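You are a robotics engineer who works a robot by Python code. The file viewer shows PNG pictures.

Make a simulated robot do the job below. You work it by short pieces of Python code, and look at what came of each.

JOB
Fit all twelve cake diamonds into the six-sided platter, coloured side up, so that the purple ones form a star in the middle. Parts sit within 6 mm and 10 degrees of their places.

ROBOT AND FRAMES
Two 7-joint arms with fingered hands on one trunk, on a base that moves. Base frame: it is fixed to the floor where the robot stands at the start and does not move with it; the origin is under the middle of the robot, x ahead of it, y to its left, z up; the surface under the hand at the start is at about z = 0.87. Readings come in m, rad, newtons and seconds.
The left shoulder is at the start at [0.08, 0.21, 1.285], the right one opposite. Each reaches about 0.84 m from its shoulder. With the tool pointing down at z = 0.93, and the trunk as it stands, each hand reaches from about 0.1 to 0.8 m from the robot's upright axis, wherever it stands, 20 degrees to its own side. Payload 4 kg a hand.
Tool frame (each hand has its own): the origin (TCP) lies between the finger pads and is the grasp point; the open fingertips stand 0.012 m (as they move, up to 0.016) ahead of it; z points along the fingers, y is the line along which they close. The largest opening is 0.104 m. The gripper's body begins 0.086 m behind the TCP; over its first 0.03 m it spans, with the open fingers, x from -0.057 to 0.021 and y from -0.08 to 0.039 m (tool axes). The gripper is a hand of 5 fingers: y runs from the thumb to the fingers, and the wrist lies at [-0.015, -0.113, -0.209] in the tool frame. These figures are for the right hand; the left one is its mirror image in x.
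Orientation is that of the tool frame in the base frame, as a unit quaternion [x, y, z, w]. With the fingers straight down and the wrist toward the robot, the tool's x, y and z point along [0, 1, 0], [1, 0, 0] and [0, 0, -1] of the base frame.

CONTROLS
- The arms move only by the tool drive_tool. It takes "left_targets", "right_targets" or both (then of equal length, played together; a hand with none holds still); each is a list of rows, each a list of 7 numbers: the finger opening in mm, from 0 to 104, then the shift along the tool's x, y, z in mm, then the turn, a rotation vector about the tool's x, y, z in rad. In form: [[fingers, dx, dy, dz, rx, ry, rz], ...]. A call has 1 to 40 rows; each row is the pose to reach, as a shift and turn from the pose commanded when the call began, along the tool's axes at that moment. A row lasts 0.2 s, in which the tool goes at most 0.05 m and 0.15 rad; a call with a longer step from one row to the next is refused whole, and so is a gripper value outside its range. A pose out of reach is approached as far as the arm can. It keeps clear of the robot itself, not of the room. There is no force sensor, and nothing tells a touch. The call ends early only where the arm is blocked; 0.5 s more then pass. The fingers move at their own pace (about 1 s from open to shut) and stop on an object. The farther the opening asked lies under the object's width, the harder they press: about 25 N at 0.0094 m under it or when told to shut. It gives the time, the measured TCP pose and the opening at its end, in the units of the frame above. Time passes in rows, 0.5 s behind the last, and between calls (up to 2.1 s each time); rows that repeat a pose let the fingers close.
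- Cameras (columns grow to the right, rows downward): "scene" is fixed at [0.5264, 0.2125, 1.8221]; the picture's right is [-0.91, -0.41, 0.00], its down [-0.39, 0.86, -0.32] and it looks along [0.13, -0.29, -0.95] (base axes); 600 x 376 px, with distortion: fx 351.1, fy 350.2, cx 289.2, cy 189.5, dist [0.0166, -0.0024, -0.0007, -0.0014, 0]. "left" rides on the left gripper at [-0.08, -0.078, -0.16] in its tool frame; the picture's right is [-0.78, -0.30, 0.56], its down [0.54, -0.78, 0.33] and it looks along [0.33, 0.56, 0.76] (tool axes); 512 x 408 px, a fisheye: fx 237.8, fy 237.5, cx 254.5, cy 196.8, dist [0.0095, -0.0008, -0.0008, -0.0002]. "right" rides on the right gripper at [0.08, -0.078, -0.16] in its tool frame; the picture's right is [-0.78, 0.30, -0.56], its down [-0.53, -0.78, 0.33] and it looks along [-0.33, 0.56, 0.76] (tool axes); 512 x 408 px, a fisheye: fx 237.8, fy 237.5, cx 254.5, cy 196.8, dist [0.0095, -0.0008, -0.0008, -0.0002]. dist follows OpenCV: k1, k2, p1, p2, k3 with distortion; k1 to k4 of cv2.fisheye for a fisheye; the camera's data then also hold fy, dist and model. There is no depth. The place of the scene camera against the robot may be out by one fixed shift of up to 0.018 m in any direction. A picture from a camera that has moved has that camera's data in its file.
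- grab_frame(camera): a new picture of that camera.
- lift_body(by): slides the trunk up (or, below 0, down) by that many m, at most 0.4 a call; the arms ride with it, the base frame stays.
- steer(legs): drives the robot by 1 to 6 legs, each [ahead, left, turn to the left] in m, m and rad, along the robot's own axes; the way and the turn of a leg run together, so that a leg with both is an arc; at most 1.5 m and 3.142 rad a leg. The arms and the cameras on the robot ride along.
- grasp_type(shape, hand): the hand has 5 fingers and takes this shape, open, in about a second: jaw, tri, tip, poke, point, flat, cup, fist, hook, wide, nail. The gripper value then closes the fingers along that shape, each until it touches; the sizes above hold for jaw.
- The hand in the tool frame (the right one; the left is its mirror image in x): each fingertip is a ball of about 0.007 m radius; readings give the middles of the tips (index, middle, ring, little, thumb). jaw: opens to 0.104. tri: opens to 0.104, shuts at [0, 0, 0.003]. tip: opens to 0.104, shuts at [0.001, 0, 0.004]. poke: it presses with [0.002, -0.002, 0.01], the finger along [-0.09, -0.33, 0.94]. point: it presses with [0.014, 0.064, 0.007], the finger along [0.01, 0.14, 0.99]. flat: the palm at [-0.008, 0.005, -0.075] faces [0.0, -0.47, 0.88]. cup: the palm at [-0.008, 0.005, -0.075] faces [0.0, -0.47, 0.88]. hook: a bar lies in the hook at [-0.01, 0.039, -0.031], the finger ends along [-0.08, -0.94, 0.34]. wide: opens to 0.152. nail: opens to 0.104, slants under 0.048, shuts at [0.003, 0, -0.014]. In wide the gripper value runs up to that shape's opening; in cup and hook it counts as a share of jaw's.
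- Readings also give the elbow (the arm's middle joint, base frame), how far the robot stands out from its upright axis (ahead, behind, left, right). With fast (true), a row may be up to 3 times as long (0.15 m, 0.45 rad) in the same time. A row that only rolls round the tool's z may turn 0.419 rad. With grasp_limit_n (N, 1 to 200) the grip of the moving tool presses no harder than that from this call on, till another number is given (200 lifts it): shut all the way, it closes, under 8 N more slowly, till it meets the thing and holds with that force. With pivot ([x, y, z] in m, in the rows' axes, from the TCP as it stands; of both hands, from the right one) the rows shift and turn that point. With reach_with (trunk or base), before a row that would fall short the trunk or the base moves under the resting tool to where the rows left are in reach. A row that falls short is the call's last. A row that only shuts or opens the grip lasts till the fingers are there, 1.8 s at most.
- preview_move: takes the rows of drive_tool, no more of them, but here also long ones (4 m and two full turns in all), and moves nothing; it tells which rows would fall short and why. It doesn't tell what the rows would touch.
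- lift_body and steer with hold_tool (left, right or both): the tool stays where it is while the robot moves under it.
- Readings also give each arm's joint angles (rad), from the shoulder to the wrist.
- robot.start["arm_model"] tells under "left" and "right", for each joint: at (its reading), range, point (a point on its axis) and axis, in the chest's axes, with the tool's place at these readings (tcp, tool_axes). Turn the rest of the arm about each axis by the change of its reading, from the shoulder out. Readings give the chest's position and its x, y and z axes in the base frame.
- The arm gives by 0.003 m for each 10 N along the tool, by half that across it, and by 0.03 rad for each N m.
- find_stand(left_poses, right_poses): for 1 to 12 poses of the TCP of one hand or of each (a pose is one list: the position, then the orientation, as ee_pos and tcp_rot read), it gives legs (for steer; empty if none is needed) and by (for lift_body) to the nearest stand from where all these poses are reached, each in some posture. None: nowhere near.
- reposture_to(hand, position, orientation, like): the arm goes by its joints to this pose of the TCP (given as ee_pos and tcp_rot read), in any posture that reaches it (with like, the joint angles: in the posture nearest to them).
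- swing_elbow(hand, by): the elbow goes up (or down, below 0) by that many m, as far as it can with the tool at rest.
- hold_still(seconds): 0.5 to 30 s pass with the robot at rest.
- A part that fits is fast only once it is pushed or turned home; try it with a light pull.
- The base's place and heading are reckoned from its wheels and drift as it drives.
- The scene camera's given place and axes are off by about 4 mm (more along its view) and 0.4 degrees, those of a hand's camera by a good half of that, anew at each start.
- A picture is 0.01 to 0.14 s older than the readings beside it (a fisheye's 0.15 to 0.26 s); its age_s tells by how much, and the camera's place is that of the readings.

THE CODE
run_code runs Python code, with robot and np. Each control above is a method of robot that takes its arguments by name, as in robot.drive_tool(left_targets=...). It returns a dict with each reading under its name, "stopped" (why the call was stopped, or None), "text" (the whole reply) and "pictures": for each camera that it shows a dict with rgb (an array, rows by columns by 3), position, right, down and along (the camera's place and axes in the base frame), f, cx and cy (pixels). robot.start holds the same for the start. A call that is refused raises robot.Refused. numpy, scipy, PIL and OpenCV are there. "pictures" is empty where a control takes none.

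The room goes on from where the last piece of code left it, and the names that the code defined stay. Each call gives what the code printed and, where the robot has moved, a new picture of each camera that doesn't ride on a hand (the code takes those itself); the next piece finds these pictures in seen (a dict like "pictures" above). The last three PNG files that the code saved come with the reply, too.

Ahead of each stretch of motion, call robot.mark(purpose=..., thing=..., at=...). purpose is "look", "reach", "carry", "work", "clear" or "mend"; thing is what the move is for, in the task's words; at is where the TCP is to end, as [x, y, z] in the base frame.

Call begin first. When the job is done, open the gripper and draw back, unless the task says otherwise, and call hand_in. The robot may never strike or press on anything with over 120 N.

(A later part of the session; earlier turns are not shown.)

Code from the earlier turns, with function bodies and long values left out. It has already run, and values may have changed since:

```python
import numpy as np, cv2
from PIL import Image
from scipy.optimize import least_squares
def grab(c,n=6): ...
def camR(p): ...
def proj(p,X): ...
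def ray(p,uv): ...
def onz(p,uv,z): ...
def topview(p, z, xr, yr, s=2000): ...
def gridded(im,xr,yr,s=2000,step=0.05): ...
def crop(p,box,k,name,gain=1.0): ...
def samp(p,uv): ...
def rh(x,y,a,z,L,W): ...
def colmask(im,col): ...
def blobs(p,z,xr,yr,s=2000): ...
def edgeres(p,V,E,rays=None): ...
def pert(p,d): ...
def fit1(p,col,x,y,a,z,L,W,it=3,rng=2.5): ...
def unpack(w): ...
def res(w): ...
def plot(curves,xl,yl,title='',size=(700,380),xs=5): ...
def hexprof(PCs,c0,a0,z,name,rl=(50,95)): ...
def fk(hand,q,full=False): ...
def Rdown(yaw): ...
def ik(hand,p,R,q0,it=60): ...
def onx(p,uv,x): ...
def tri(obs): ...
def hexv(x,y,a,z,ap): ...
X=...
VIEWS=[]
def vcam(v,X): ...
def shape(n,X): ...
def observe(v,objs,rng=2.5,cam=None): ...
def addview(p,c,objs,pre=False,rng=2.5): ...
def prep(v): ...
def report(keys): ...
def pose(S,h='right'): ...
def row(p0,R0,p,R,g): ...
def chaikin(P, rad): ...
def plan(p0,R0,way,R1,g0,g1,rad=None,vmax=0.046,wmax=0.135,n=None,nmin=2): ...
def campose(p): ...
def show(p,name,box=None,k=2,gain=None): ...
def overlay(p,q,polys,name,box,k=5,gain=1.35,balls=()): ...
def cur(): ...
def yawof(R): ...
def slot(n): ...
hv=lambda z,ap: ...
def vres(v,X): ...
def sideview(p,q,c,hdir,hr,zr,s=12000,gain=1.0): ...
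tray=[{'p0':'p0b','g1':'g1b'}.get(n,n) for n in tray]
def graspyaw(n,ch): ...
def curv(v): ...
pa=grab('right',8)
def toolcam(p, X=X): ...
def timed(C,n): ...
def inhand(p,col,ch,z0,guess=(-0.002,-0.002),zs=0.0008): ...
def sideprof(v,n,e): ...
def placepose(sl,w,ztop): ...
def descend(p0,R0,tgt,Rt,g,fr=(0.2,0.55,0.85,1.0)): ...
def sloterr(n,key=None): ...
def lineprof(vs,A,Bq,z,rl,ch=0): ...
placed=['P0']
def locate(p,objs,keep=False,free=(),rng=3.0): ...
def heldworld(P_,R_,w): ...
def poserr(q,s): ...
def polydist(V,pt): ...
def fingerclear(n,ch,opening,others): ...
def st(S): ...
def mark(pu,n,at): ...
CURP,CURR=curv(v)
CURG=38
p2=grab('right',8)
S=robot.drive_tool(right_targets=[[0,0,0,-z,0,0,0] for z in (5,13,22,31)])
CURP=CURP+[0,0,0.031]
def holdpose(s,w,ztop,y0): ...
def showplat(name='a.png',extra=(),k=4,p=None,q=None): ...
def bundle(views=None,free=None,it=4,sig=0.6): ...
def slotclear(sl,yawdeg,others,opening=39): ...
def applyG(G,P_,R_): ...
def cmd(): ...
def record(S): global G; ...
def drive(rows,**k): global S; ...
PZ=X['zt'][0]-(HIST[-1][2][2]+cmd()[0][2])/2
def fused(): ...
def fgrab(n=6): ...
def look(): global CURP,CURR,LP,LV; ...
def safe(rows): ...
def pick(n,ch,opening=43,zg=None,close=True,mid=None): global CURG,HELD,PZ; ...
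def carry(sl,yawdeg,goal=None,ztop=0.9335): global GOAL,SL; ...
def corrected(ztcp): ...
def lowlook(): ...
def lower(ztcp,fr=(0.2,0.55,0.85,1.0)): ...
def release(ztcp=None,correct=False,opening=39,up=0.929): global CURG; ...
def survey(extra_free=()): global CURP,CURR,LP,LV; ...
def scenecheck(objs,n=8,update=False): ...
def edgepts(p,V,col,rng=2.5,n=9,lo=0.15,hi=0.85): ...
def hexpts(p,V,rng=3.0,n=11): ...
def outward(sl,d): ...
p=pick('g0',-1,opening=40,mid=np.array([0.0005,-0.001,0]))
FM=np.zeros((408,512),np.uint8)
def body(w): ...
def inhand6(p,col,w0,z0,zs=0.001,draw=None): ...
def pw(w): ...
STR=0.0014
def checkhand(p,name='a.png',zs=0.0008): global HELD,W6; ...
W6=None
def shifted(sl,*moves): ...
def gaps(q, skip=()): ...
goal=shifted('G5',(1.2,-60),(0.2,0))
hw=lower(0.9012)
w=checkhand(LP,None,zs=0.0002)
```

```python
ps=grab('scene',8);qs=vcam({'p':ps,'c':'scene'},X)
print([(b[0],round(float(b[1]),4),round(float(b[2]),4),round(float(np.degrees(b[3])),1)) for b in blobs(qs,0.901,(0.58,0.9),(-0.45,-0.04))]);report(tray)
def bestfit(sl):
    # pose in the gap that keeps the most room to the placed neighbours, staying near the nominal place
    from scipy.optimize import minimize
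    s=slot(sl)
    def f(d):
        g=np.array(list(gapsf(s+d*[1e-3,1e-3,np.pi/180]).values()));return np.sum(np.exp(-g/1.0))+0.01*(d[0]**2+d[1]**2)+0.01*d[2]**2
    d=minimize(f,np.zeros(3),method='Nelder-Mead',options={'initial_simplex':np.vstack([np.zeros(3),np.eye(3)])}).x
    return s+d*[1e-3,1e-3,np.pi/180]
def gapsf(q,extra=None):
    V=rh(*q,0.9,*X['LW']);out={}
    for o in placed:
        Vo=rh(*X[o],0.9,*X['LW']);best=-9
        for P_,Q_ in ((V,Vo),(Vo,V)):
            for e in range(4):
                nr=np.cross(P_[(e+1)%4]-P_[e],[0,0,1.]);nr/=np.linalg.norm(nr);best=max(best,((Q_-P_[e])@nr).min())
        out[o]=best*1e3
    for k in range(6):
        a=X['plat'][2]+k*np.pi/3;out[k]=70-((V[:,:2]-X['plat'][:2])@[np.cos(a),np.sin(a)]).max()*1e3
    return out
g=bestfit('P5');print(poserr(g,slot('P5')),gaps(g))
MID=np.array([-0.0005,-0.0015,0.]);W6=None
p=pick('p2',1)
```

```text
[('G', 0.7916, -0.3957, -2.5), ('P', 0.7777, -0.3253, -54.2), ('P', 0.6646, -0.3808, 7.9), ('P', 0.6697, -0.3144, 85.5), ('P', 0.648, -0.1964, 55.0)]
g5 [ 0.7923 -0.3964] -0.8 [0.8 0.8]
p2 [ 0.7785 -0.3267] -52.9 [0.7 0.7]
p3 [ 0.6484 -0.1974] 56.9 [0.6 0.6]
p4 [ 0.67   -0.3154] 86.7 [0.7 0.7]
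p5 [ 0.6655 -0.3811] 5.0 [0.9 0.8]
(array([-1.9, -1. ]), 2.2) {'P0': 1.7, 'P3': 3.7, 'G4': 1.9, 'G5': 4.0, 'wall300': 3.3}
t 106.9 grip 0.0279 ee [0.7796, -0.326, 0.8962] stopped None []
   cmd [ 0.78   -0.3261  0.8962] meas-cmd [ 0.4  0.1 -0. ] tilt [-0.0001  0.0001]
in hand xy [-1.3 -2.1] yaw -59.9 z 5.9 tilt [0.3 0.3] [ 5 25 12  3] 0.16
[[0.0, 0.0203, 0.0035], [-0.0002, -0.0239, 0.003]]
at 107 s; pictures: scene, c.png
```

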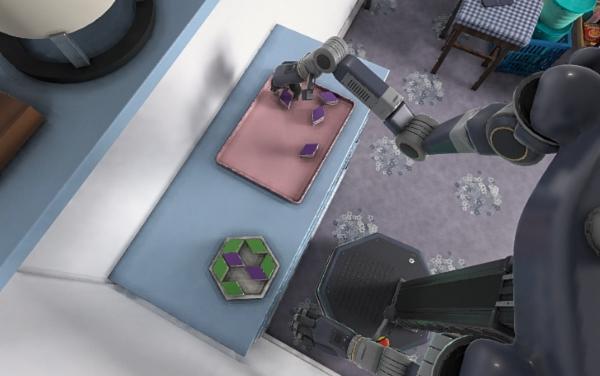

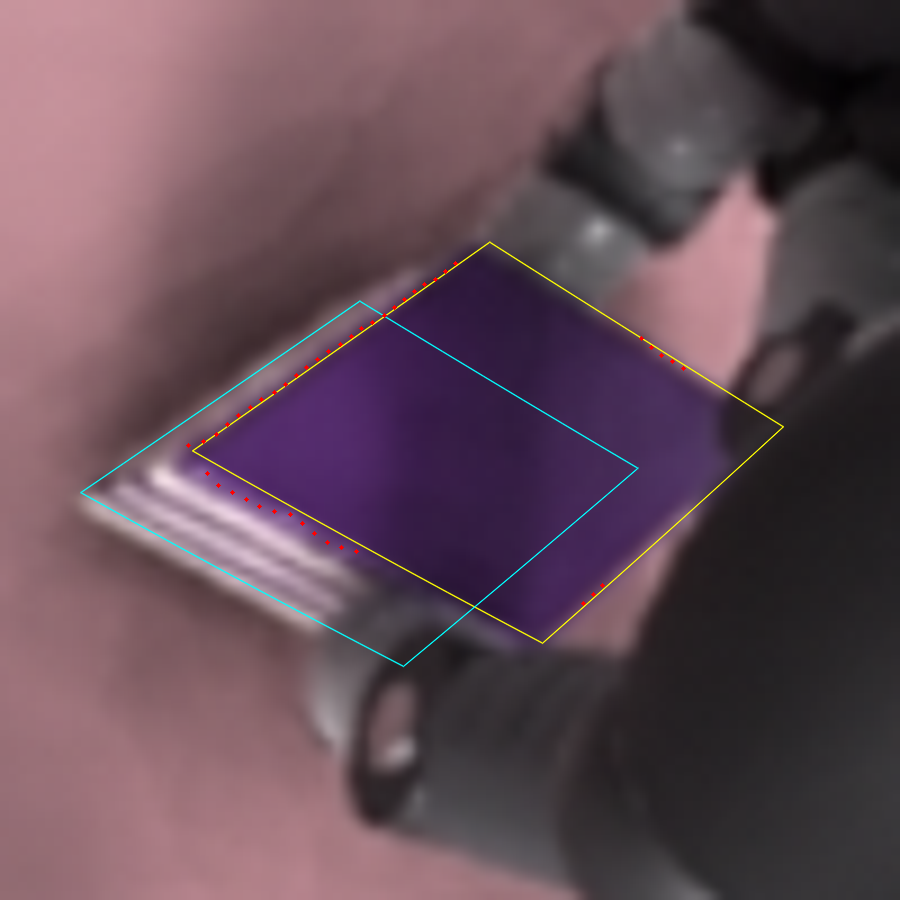

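```python
q=toolcam(p);V,dn=body(W6);C=q['position'];A,Bq=V[2],V[3];nr=np.cross(Bq-A,[0,0,1.]);nr/=np.linalg.norm(nr);print(C,(C-A)@nr/(C-A)[2])
ds=np.arange(0,28,1)/1e3
for f in (0.1,0.2,0.3): print(np.round(samp(q,proj(q,A+(Bq-A)*f+ds[:,None]*dn))[:,1]).astype(int))
```

```text
[-0.07625521  0.079807    0.16387094] 0.37211676832285423
[ 31  37  44  53  61  71  84 100 115 127 131 125 112 100  94  93  97 102 102  98  93  89  90  97 103 107 107 102]
[ 30  35  42  51  60  73  90 107 122 132 129 117 104  94  91  98 110 117 118 109  98  90  88  99 107 108 104  94]
[ 33  43  56  64  70  78  92 108 123 129 123 111  99  96  98 106 113 114 110 103  96  91  93  97  99  99  94  86]
at 107 s; pictures: none, as the robot has not moved
```

```python
def inhand6(p,col,w0,z0,zs=0.001,draw=None):
    q=toolcam(p);w=np.r_[w0[:4],0,0] if len(w0)==4 else np.array(w0);C=q['position']
    for it,rng in enumerate((3,2,2,2)):
        V,dn=body(w);F=[]
        for e,u in edgepts(q,V,col,rng,n=25,lo=0.05,hi=0.95):
            if FM[int(round(u[1])),int(round(u[0]))]: continue
            vis=(C-V[e])@np.cross(V[(e+1)%4]-V[e],[0,0,1.])>0
            F.append((e,X['tl'][0] if vis else 0,u,X['bias'][2],1.0 if not vis else 0.6))
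        for e in range(4 if it else 0):
            A,Bq=V[e],V[(e+1)%4];nr=np.cross(Bq-A,[0,0,1.]);nr/=np.linalg.norm(nr)
            if (C-A)@nr/(C-A)[2]<0.3: continue
            ds=np.arange(0,30,0.1)/1e3
            for f in np.linspace(0.08,0.92,18):
                U=proj(q,A+(Bq-A)*f+ds[:,None]*dn);pr=samp(q,U);sg=pr[:,2 if col=='G' else 1]
                for d0,sgn in ((0.006,1),(0.010,-1),(0.014,1),(0.018,-1)):
                    i=int(round((d0+STR)*1e4));seg=sgn*sg[i-38:i+39];j=np.argmax(seg)
                    if j<5 or j>71 or seg[j]-max(seg[0],seg[-1])<1.5: continue
                    m=i-38+j;lo_,hi_=max(0,m-15),m+16;c=np.polyfit(np.arange(lo_,hi_),sgn*sg[lo_:hi_],2)
                    if c[0]>=0: continue
                    k=-c[1]/2/c[0]
                    if abs(k-m)>8: continue
                    u=proj(q,A+(Bq-A)*f+k*1e-4*dn)
                    if FM[int(round(u[1])),int(round(u[0]))]: continue
                    F.append((e,d0+STR,u,0,0.6))
        e_=np.array([a[0] for a in F]);d_=np.array([a[1] for a in F]);R=ray(q,np.array([a[2] for a in F]));b_=np.array([a[3] for a in F]);wt=np.array([a[4] for a in F])
        def f(w):
            V,dn=body(w);A=V[e_]+d_[:,None]*dn-C;Bq=V[(e_+1)%4]+d_[:,None]*dn-C;N=np.cross(A,Bq);N/=np.linalg.norm(N,axis=1)[:,None]
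            sg=-np.sign(N@(V.mean(0)-C))
            return np.r_[((R*N).sum(1)*sg*q['f']-b_)*wt,np.full(4,(w[3]-z0)/zs*0.4),w[4:]/0.03*0.8]
        r=least_squares(f,w,loss='soft_l1',f_scale=0.4,x_scale=[1e-3,1e-3,.03,1e-3,.03,.03]);w=r.x
    if draw:
        V,dn=body(w);im=overlay(p,q,[(V,(255,255,0)),(V+dn*0.0254,(0,255,255))],None,(195,195,295,295),9,gain=1.5)
        for a in F: cv2.circle(im,tuple(((a[2]-[195,195]+0.5)*9).astype(int)),2,(255,0,0),-1)
        Image.fromarray(im).save(draw)
    return w,np.bincount(e_,minlength=4),float(np.sqrt(np.mean(r.fun[:-6]**2)))
checkhand(p,None)
PZ-=0.0007
# use this close view for the tray rim and the last green one
pg=p;vg=locate(pg,['g5','p4','p5'])
carry('P5',-3,goal=bestfit('P5'),ztop=0.9325)
checkhand(LP,'c.png')
hw,hz=heldworld(CURP,CURR,HELD[2]);print(gaps(hw),np.round(X[LV['id']],4),{n:round(float(np.sqrt(np.mean(r**2))),2) for n,r in vres(LV,X).items()})
showplat(extra=[(rh(*hw,0.9028,*X['LW']),(255,0,255))],k=5)
pl_=grab('left',5);Image.fromarray(sideview(pl_,vcam({'p':pl_,'c':'left'},X),CURP,np.array([0,-1.]),(-0.05,0.05),(0.886,0.955),9000)).save('b.png')
```

```text
in hand xy [-1.5 -1.8] yaw -59.2 z 6.0 tilt [-0.2  1.2] [ 6 24 51  4] 0.19
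t 111.5 grip 0.0279 ee [0.6828, 0.1427, 0.926] stopped None []
   cmd [0.6834 0.1427 0.9265] meas-cmd [-0.1 -0.1 -0.3] tilt [-0.      0.0001]
in hand xy [-1.1 -1.9] yaw -59.5 z 5.3 tilt [-0.4  1.7] [ 5 25 52  4] 0.3
hover: piece off goal (array([1. , 0.5]), 0.1) top z 0.9314 tcp [0.6842 0.1434 0.9261]
in hand xy [-1.1 -1.9] yaw -59.5 z 5.3 tilt [-0.4  1.7] [ 5 25 52  4] 0.3
{'P0': 0.7, 'P3': 3.7, 'G4': 2.9, 'G5': 3.0, 'wall300': 3.2} [ 0.0008  0.0008 -0.0003  0.0006 -0.0009 -0.0013] {'plat': 0.22, 'P0': 0.45, 'G1': 0.49, 'G0': 0.38, 'P3': 0.43, 'G3': 0.46, 'G4': 0.4, 'G5': 0.62}
at 112 s; pictures: scene, c.png, a.png, b.png
```

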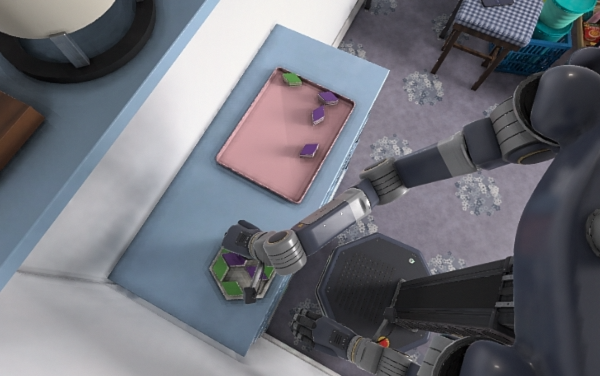

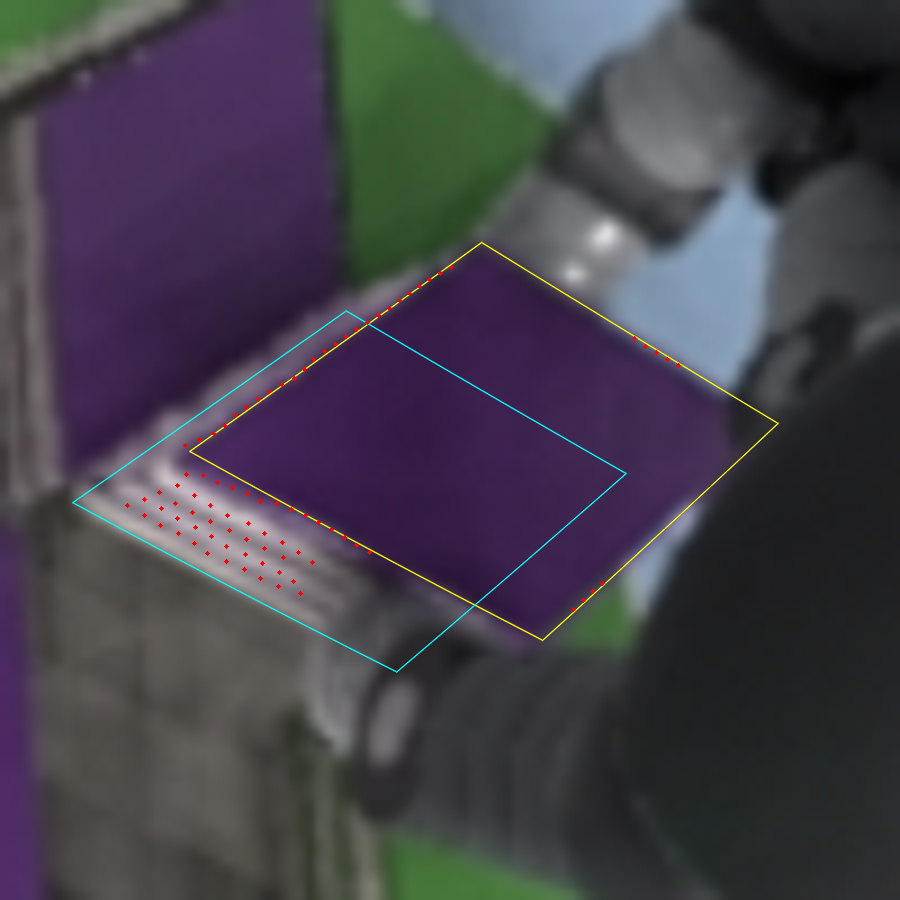

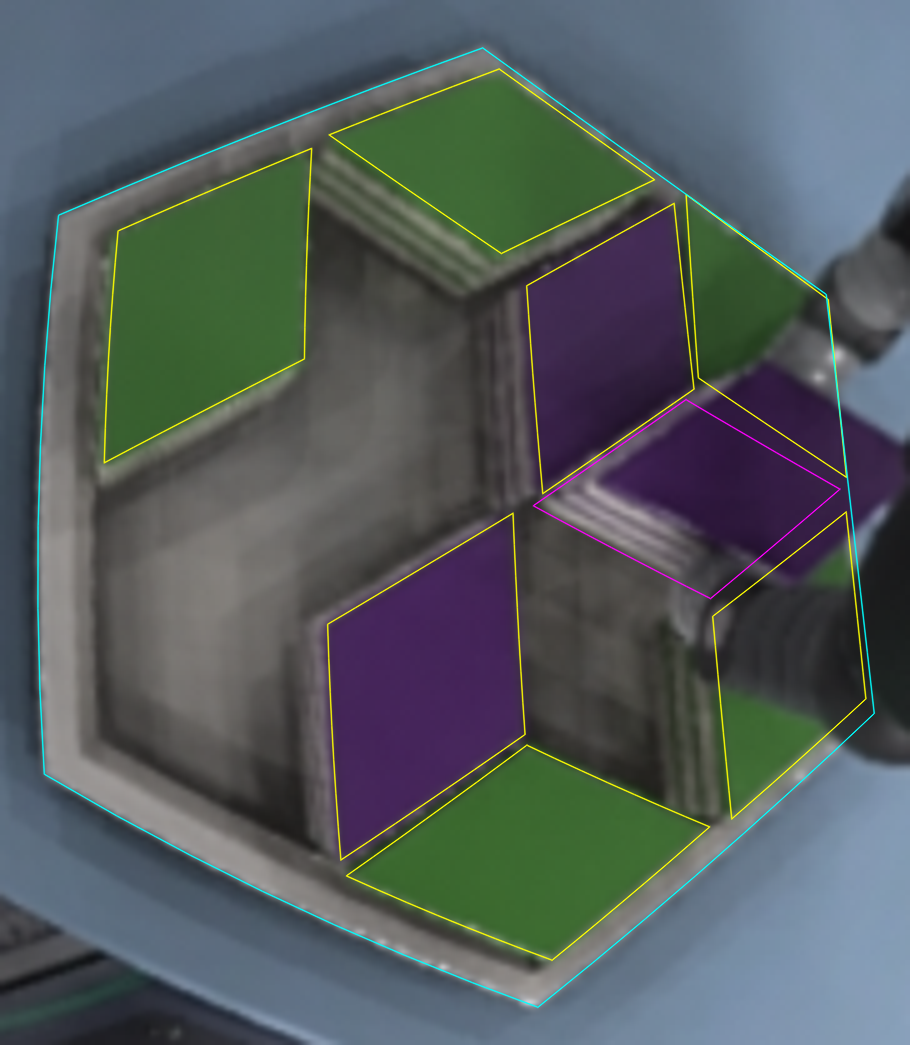

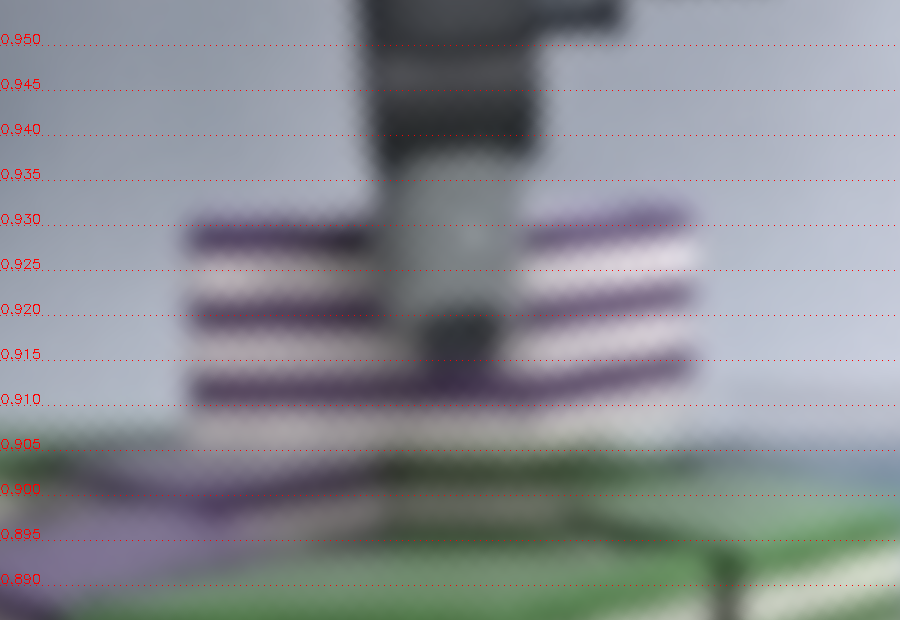

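```python
w_before=W6.copy()
hw=lower(0.9143,fr=(0.05,0.35,0.75,1.0));print(gaps(hw),pw(W6-w_before))
```

```text
t 112.6 grip 0.0279 ee [0.6812, 0.1427, 0.9145] stopped None []
   cmd [0.6824 0.1422 0.9147] meas-cmd [-0.3  0.6  0.4] tilt [-0.0002  0.    ]
in hand xy [-1. -2.] yaw -59.3 z 5.3 tilt [-0.2  1.9] [ 5 25 51  3] 0.3
low: piece off goal (array([ 0.4, -0.5]), -0.1) top z 0.9212 tcp [0.6835 0.1424 0.9159]
{'P0': 1.8, 'P3': 4.3, 'G4': 1.7, 'G5': 3.7, 'wall300': 2.7} xy [ 0.1 -0.1] yaw 0.2 z -0.1 tilt [0.1 0.2]
at 113 s; pictures: scene, a.png, b.png
```

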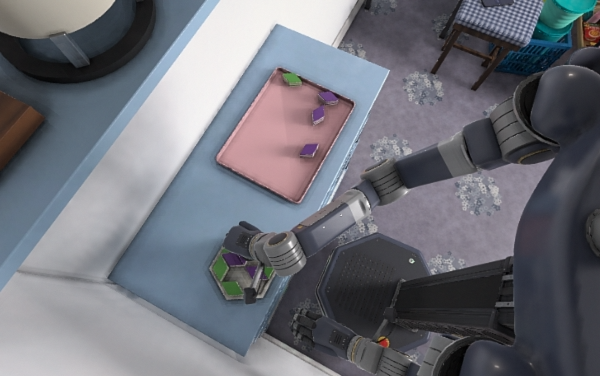

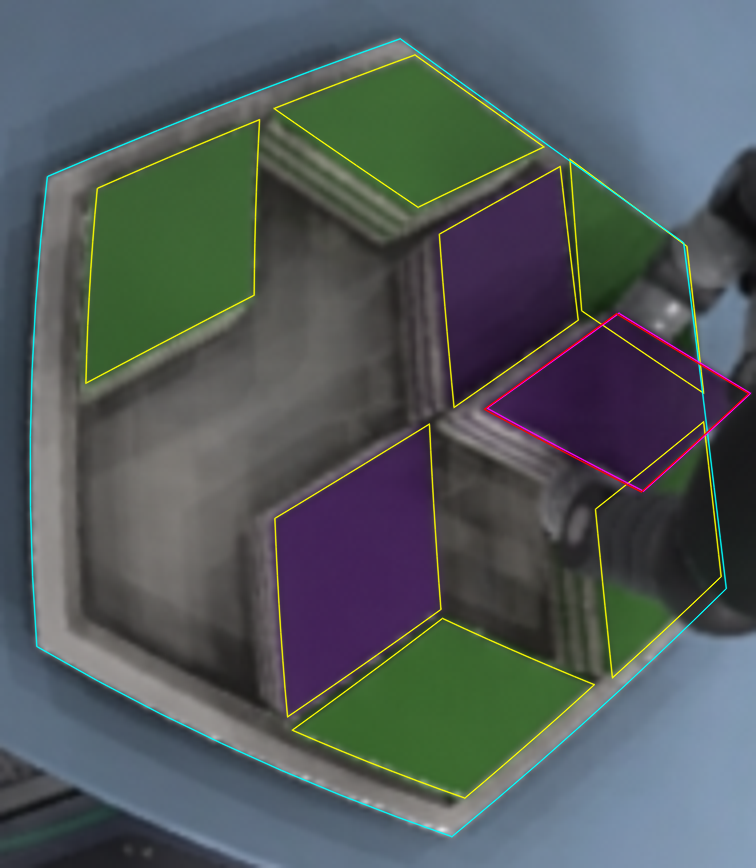

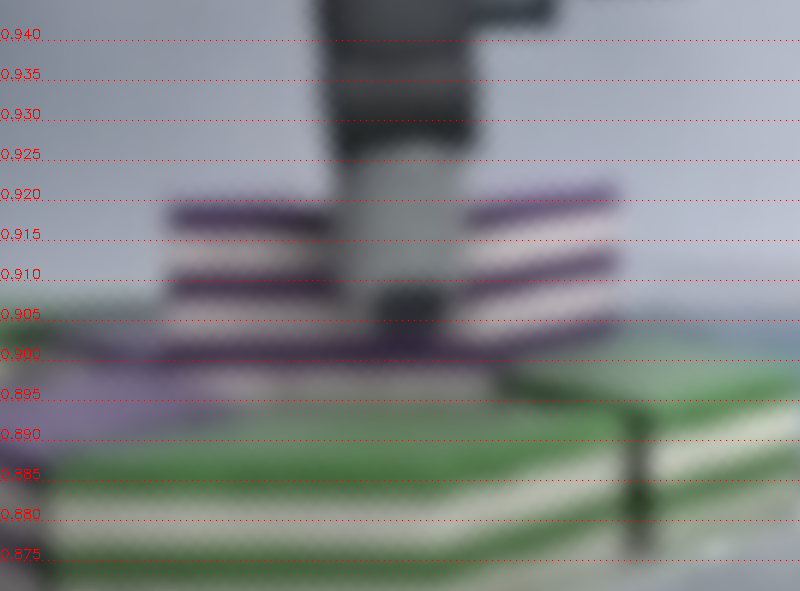

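```python
release(0.9143,opening=38)
for n in placed: print(n,gaps(X[n],[n]))
pl_=grab('left',5);Image.fromarray(sideview(pl_,vcam({'p':pl_,'c':'left'},X),np.r_[X['plat'][:2],0],np.array([0,-1.]),(-0.11,0.11),(0.861,0.935),6000)).save('b.png')
```

```text
t 114.5 grip 0.0376 ee [0.6809, 0.142, 0.9291] stopped None []
   cmd [0.6824 0.1422 0.929 ] meas-cmd [0.  0.7 0.6] tilt [-0.0003  0.0002]
P0 (array([ 0.5, -3. ]), 2.1) [9 9 7 9] 0.3
G1 (array([-0.1,  0.4]), 0.2) [9 4 2 9] 0.43
G0 (array([0.5, 1.7]), -0.6) [9 9 9 8] 0.32
P3 (array([-0.8, -0.9]), -0.3) [9 8 9 9] 0.33
G3 (array([-0.6, -0. ]), 0.1) [7 9 4 9] 0.23
G4 (array([-1.6, -1.1]), -0.3) [6 4 5 4] 0.3
G5 (array([ 0.9, -1.8]), -1.2) [9 5 5 9] 0.57
P5 (array([-0.6, -3. ]), 1.1) [5 9 9 9] 0.71
view corr [ 0.0014 -0.0002 -0.0016  0.0005  0.0002  0.    ] plat rms 0.47 44
P0 {'G0': 5.3, 'P3': 6.1, 'G5': 1.3, 'P5': 2.7, 'wall0': 2.6}
G1 {'G0': 4.6, 'wall60': 1.6, 'wall120': 1.7}
G0 {'P0': 5.3, 'G1': 4.6, 'wall0': 1.6, 'wall60': 0.0}
P3 {'P0': 6.1, 'G3': 1.8, 'P5': 5.7, 'wall180': 2.5}
G3 {'P3': 1.8, 'G4': 4.2, 'wall180': 1.3, 'wall240': 1.7}
G4 {'G3': 4.2, 'G5': 5.8, 'P5': 1.4, 'wall240': 0.2, 'wall300': 1.6}
G5 {'P0': 1.3, 'G4': 5.8, 'P5': 3.0, 'wall0': 0.4, 'wall300': -0.2}
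P5 {'P0': 2.7, 'P3': 5.7, 'G4': 1.4, 'G5': 3.0, 'wall300': 0.9}
at 115 s; pictures: scene, a.png, b.png
```

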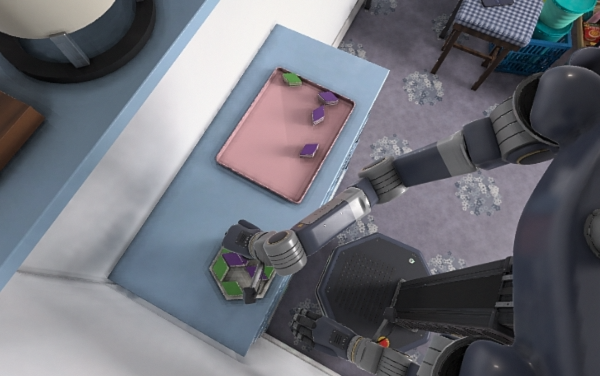

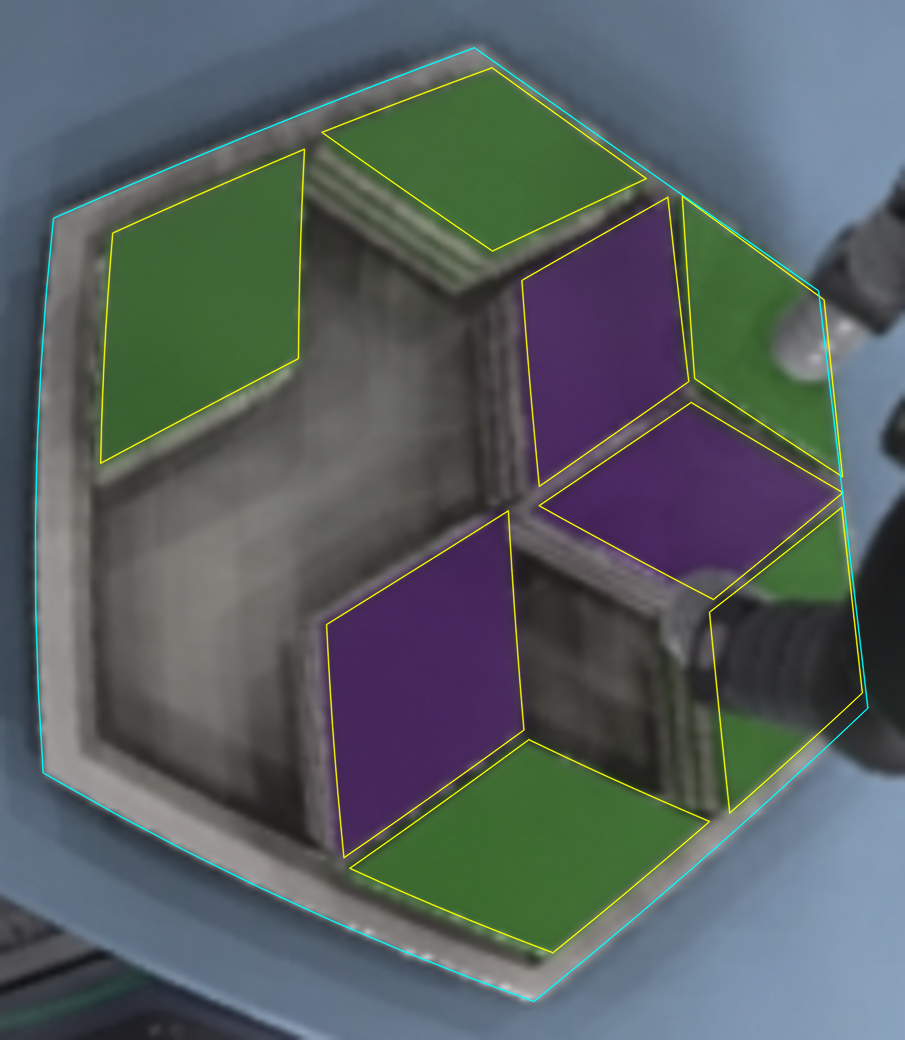

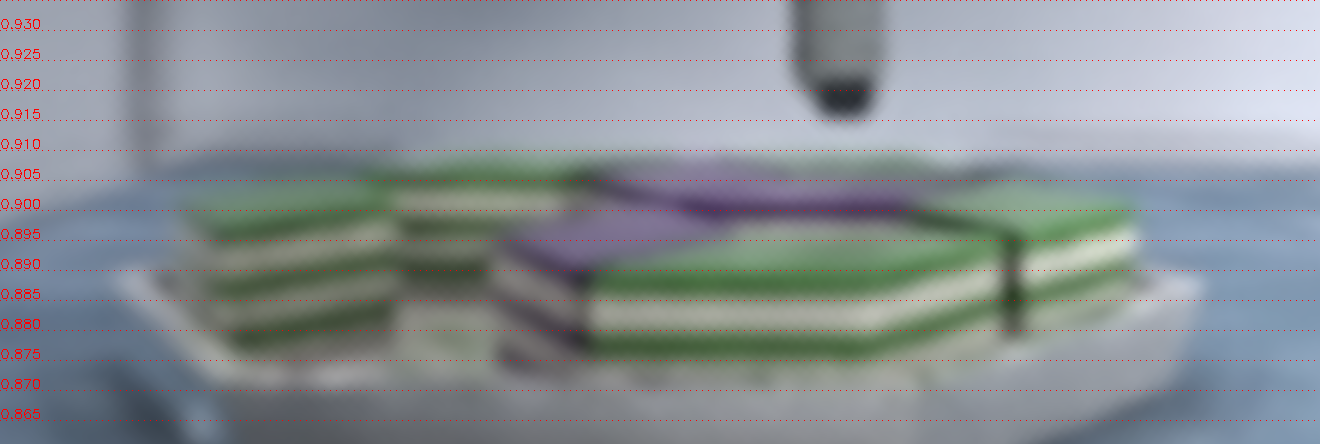

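```python
VIEWS.append(vg);ig=len(VIEWS)-1
xr=(0.60,0.88);yr=(-0.45,-0.33)
ims=[]
for i in (0,4,10,ig):
    q=vcam(VIEWS[i],X)|{'rgb':np.clip(VIEWS[i]['p']['img']*1.4,0,255).astype(np.uint8)};im=gridded(topview(q,0.889,xr,yr,3300),xr,yr,3300,0.02)
    for n in ('g5','p5'):
        V=shape(n,X);cv2.polylines(im,[np.c_[(yr[1]-V[:,1])*3300,(xr[1]-V[:,0])*3300].astype(np.int32)],True,(0,255,255),1)
    ims.append(im)
Image.fromarray(np.hstack(ims)).save('a.png')
Image.fromarray(np.hstack([lineprof([0,4,10,ig],(0.828,-0.4185),(0.845,-0.4195),0.889,(-20,16)),lineprof([0,4,5,7,ig],(0.76,-0.054),(0.68,-0.050),0.889,(-20,16))])).save('b.png')
VIEWS.pop();show(pg,'c.png',None,2)
```

```text
at 115 s; pictures: a.png, b.png, c.png
```

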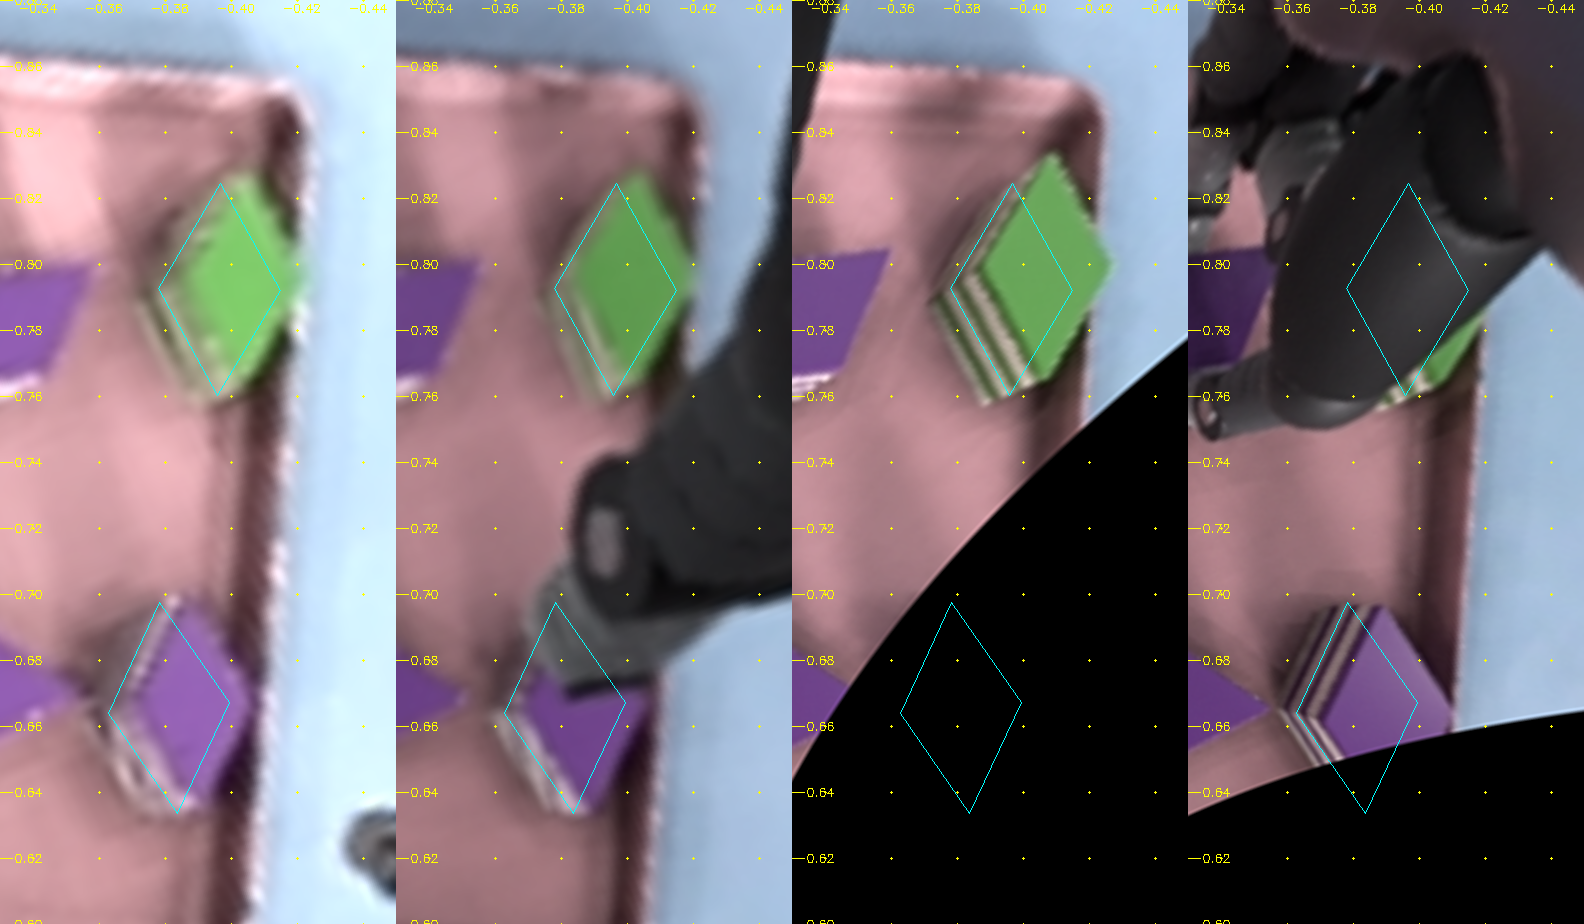

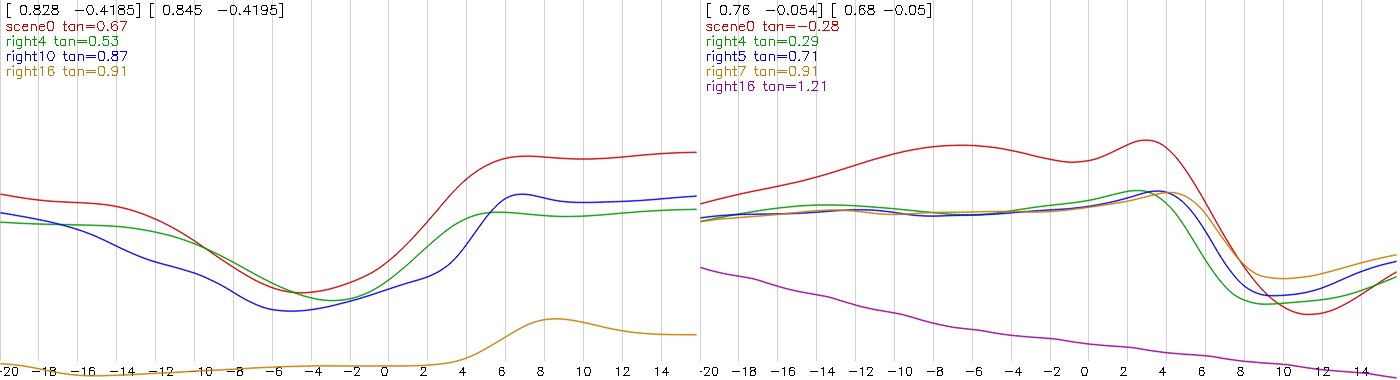

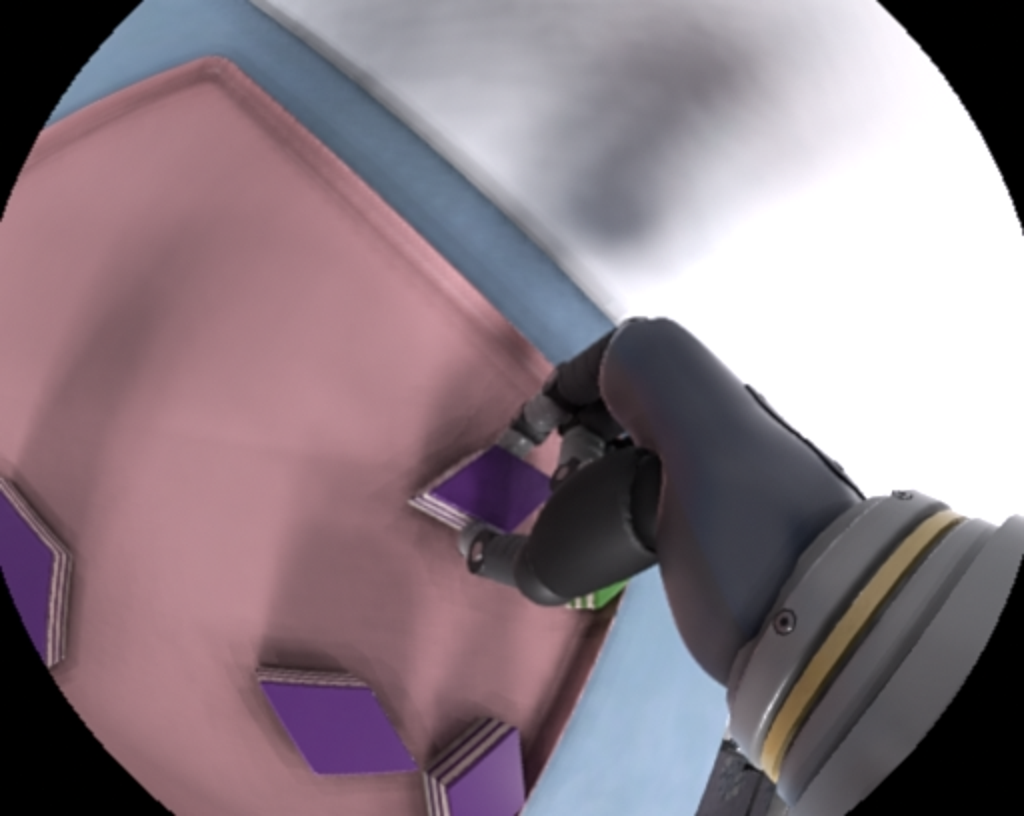

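```python
def pick(n,ch,opening=43,zg=None,close=True,mid=None,force=5):
    global CURG,HELD,PZ,W6
    zg=zg or X['zt'][0]-0.006;P_,R_=cmd();W6=None
    Rt=Rdown(graspyaw(n,ch));tgt=np.r_[X[n][:2],zg]-Rt@(MID if mid is None else mid)
    rows,Pn=plan(P_,R_,[np.r_[P_[:2],0.952],np.r_[tgt[:2],0.952],tgt+[0,0,0.006]],Rt,CURG,opening,rad=[(0.952-P_[2],0.08),(0.07,0.02)],vmax=0.046,wmax=0.145)
    rows.append(row(P_,R_,tgt,Rt,opening))
    if close: rows+=[rows[-1],[0]+rows[-1][1:]]
    safe(rows);mark('reach',n,tgt);drive(rows,grasp_limit_n=force);CURG=0 if close else opening
    p=fgrab();PZ=X['zt'][0]-fused()[2]
    if close:
        HELD=(n,ch,np.array([-0.002,-0.002,0,0]));checkhand(p,'c.png');print(S['right_fingertips'][0::4])
    return p
p=pick('g5',-1,zg=0.9028,mid=np.array([0.,-0.0005,0]),force=3)
show(p,'a.png',(150,150,350,350),5)
```

```text
t 120.0 grip 0.0272 ee [0.7924, -0.3982, 0.9027] stopped None []
   cmd [ 0.7927 -0.3969  0.9028] meas-cmd [ 0.9 -0.6  0.2] tilt [-0. -0.]
in hand xy [-2.1 -1.7] yaw 58.2 z -0.8 tilt [-0.5  0.4] [97  5 12 22] 0.24
[[-0.0001, 0.02, 0.0036], [-0.0006, -0.0234, 0.0032]]
at 120 s; pictures: scene, c.png, a.png
```

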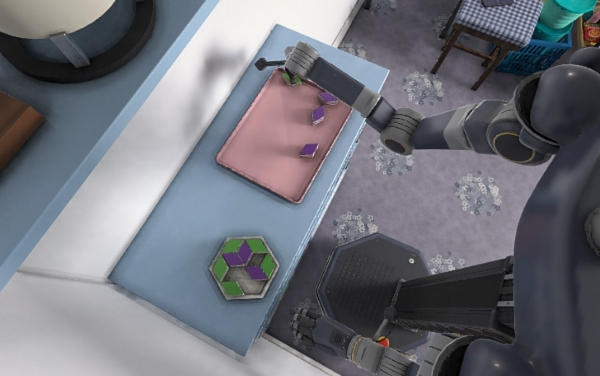

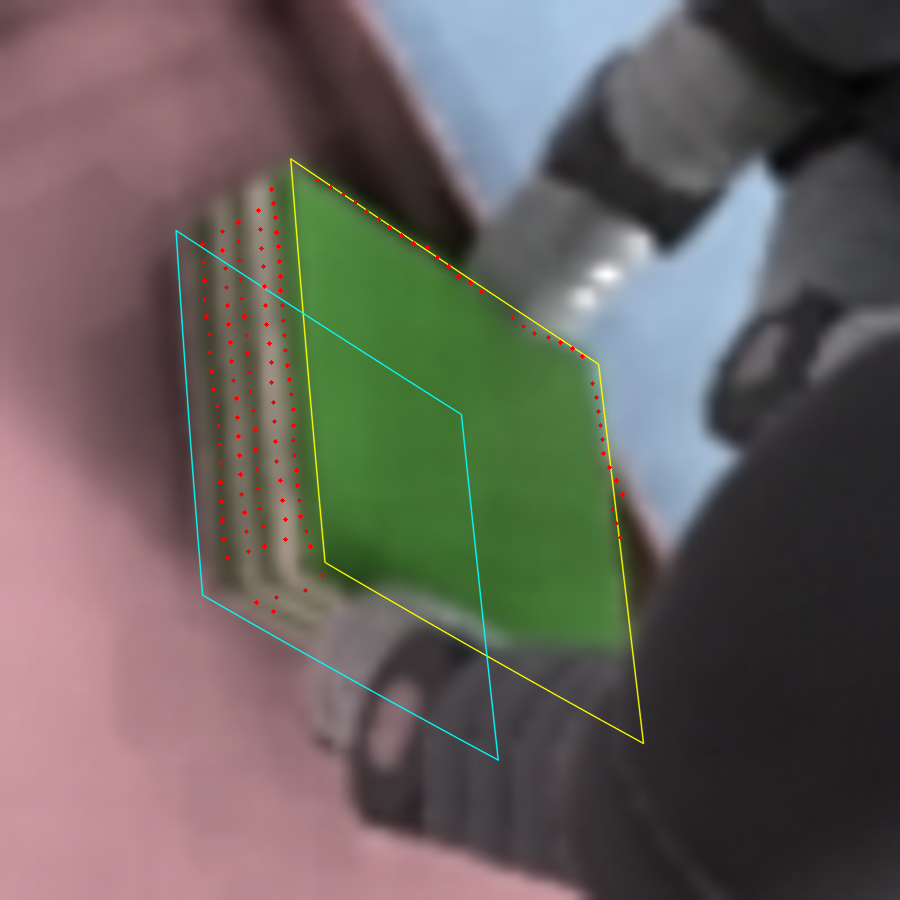

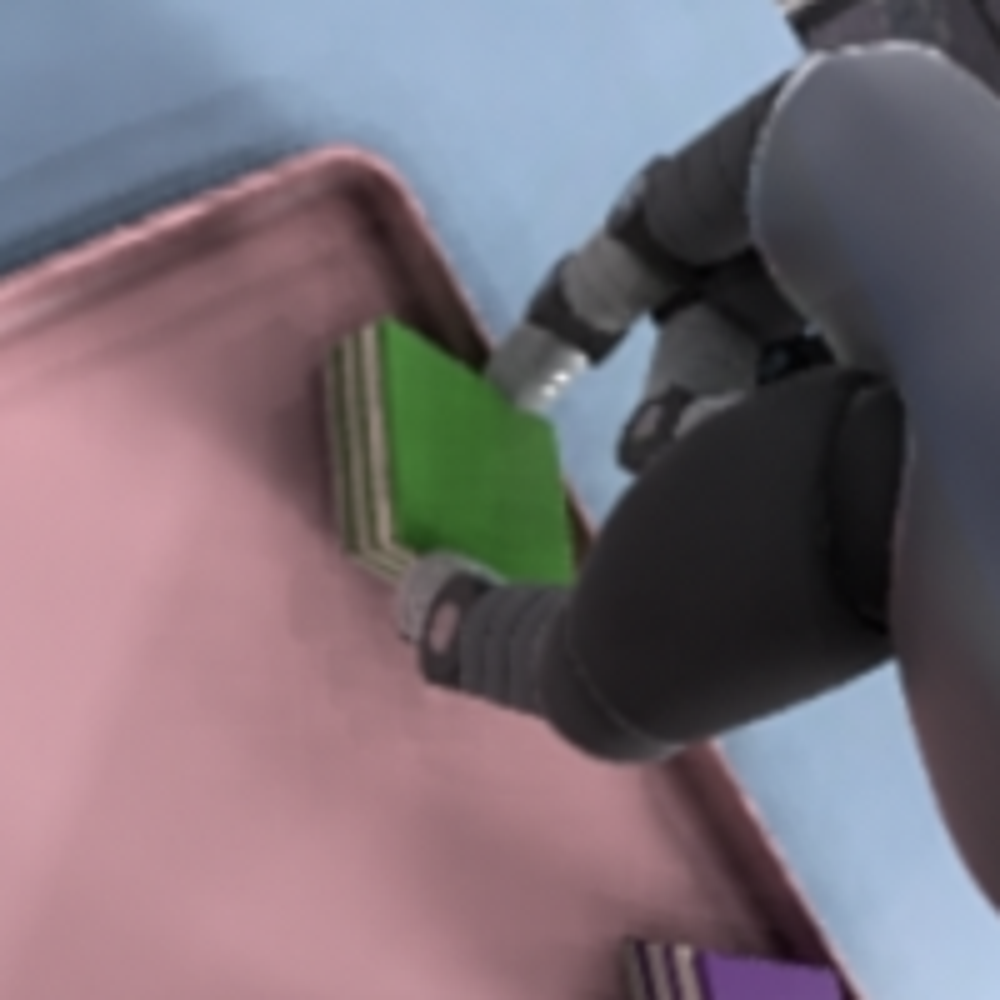

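```python
def slide(n,dv,opening=40):
    global CURG
    P_,R_=cmd();tgt=P_+np.r_[dv,0]
    rows=[row(P_,R_,P_+np.r_[dv,0]*f,R_,0) for f in (0.15,0.5,0.85,1,1)]+[row(P_,R_,tgt,R_,opening)]
    mark('work',n,tgt);drive(rows);CURG=opening
    p=fgrab();checkhand(p,'c.png');return p
p=slide('g5',0.016*np.array([np.cos(np.radians(86.3)),np.sin(np.radians(86.3))]))
show(p,'a.png',(150,150,350,350),5)
```

```text
t 122.1 grip 0.0393 ee [0.7928, -0.3813, 0.9035] stopped None []
   cmd [ 0.7937 -0.381   0.9028] meas-cmd [-0.3 -0.8 -0.1] tilt [-0.0001 -0.    ]
in hand xy [-2.6 -1.8] yaw 61.2 z -0.8 tilt [ 0.1 -1.6] [97  3 13 25] 0.17
at 122 s; pictures: scene, c.png, a.png
```

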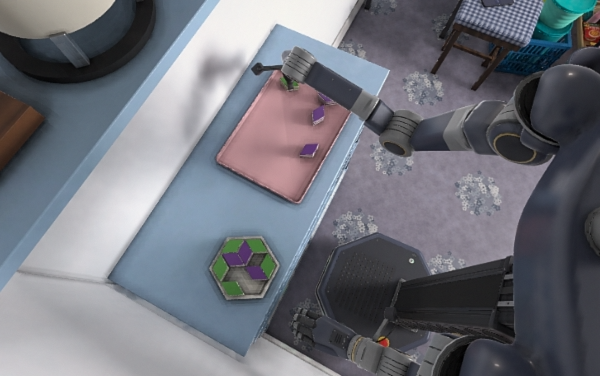

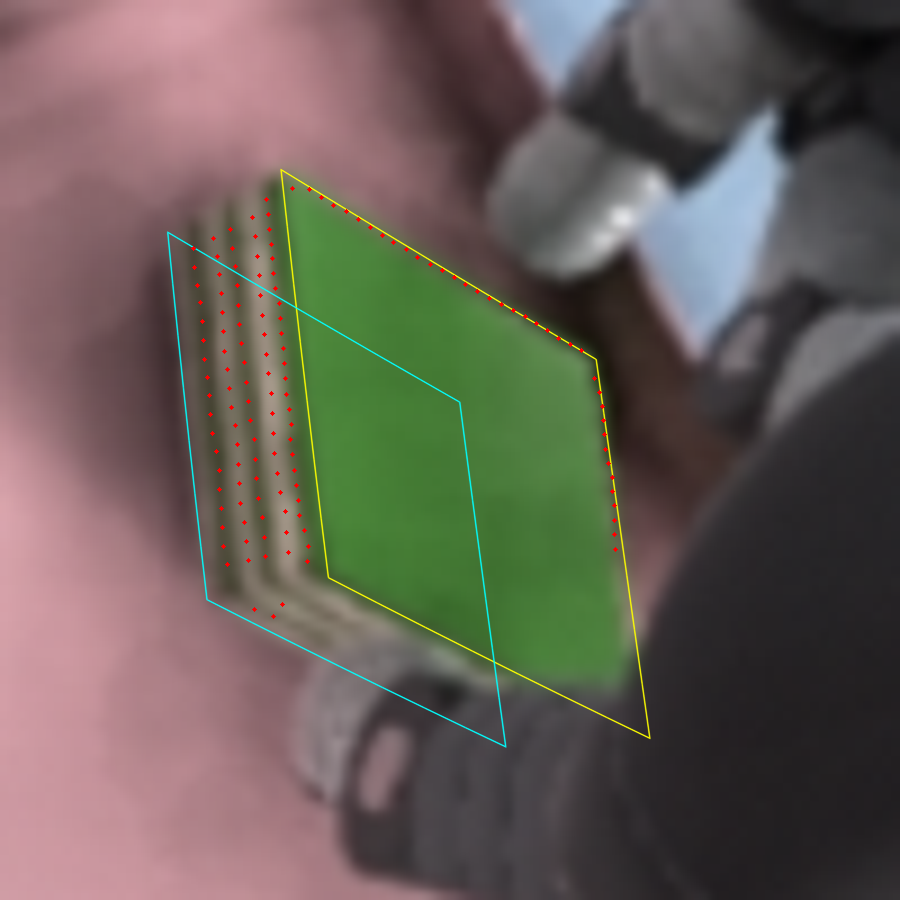

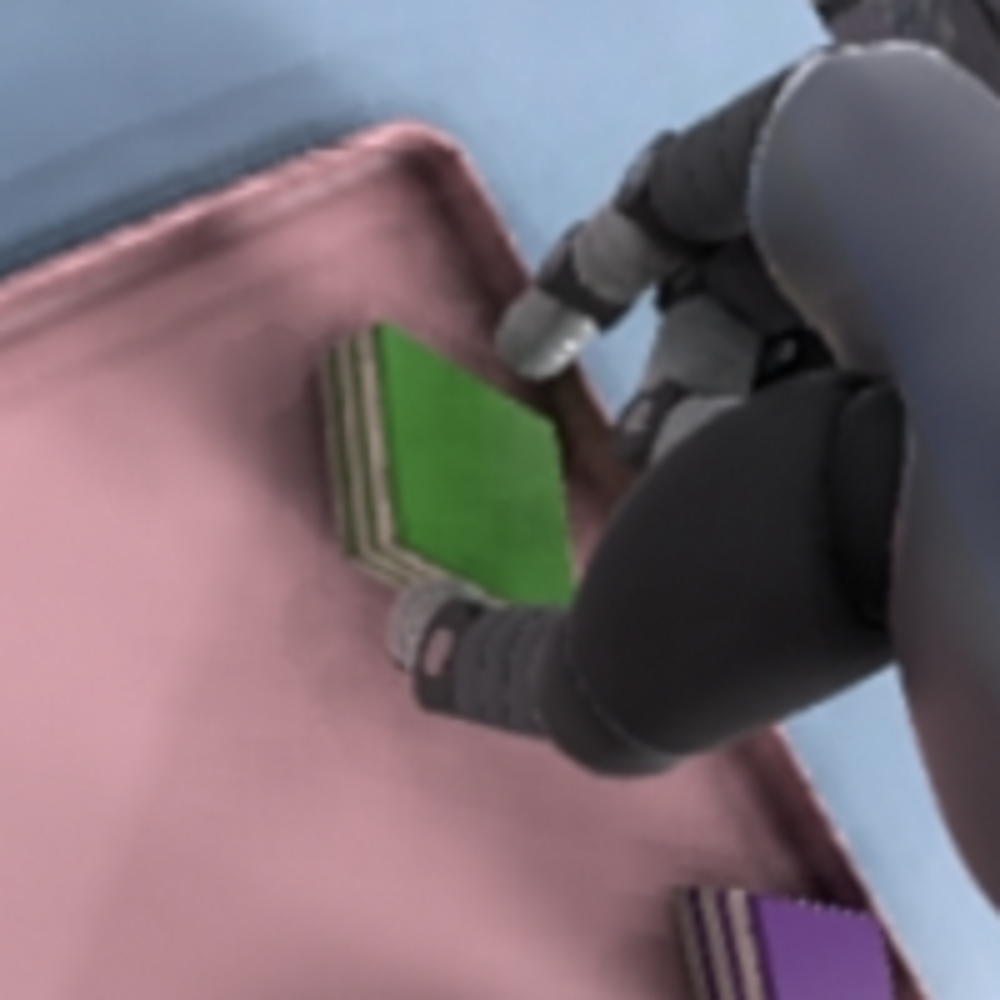

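```python
def deepen(n):
    global PZ,W6,HELD
    P_,R_=cmd();w=HELD[2];d=R_@np.array([w[1]+0.001,w[0]+0.0016,0]);tgt=np.r_[(P_+d)[:2],X['zt'][0]-0.006]
    mark('reach',n,tgt);drive([row(P_,R_,tgt,R_,CURG)]*2+[row(P_,R_,tgt,R_,0)],grasp_limit_n=5)
    p=fgrab();PZ=X['zt'][0]-fused()[2];W6=None;checkhand(p,'c.png');print(S['right_fingertips'][0::4]);return p
p=deepen('g5')
assert HELD[2][3]>0.0045 and S['right_grip_width']>0.022
PZ-=0.0007
goal=outward('G2',0.0008);print(gaps(goal))
carry('G2',-3,goal=goal)
hw=lower(0.9018);print(gaps(hw))
```

```text
t 123.8 grip 0.0302 ee [0.7921, -0.3808, 0.8954] stopped None []
   cmd [ 0.7927 -0.3809  0.8962] meas-cmd [-0.3  0.4 -0.3] tilt [-0.      0.0001]
in hand xy [-1.8 -1.6] yaw 60.7 z 6.4 tilt [-0.9 -0.5] [97  0  9 13] 0.14
[[0.0002, 0.0206, 0.0039], [0.0007, -0.0228, 0.0033]]
{'G1': 4.4, 'P3': 3.5, 'G3': 4.2, 'wall120': 1.3, 'wall180': 1.3}
t 129.2 grip 0.029 ee [0.6188, 0.2079, 0.9277] stopped None []
   cmd [0.6186 0.2077 0.9271] meas-cmd [-0.   0.   0.4] tilt [0.     0.0001]
in hand xy [-0.6 -2. ] yaw 59.5 z 4.3 tilt [2.  0.2] [97  1 11 12] 0.16
hover: piece off goal (array([ 2. , -0.2]), -1.4) top z 0.9317 tcp [0.6195 0.2071 0.9274]
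t 130.3 grip 0.029 ee [0.6168, 0.2077, 0.9005] stopped None []
   cmd [0.6166 0.2079 0.9016] meas-cmd [0.6 0.3 0.1] tilt [0. 0.]
in hand xy [-1.1 -2.4] yaw 61.1 z 5.0 tilt [2.2 0.5] [97  0  9 12] 0.18
low: piece off goal (array([ 0.7, -0.8]), 1.7) top z 0.9076 tcp [0.6187 0.2067 0.9026]
{'G1': 4.6, 'P3': 1.6, 'G3': 3.9, 'wall120': 1.5, 'wall180': 1.8}
at 130 s; pictures: scene, c.png, a.png, b.png
```

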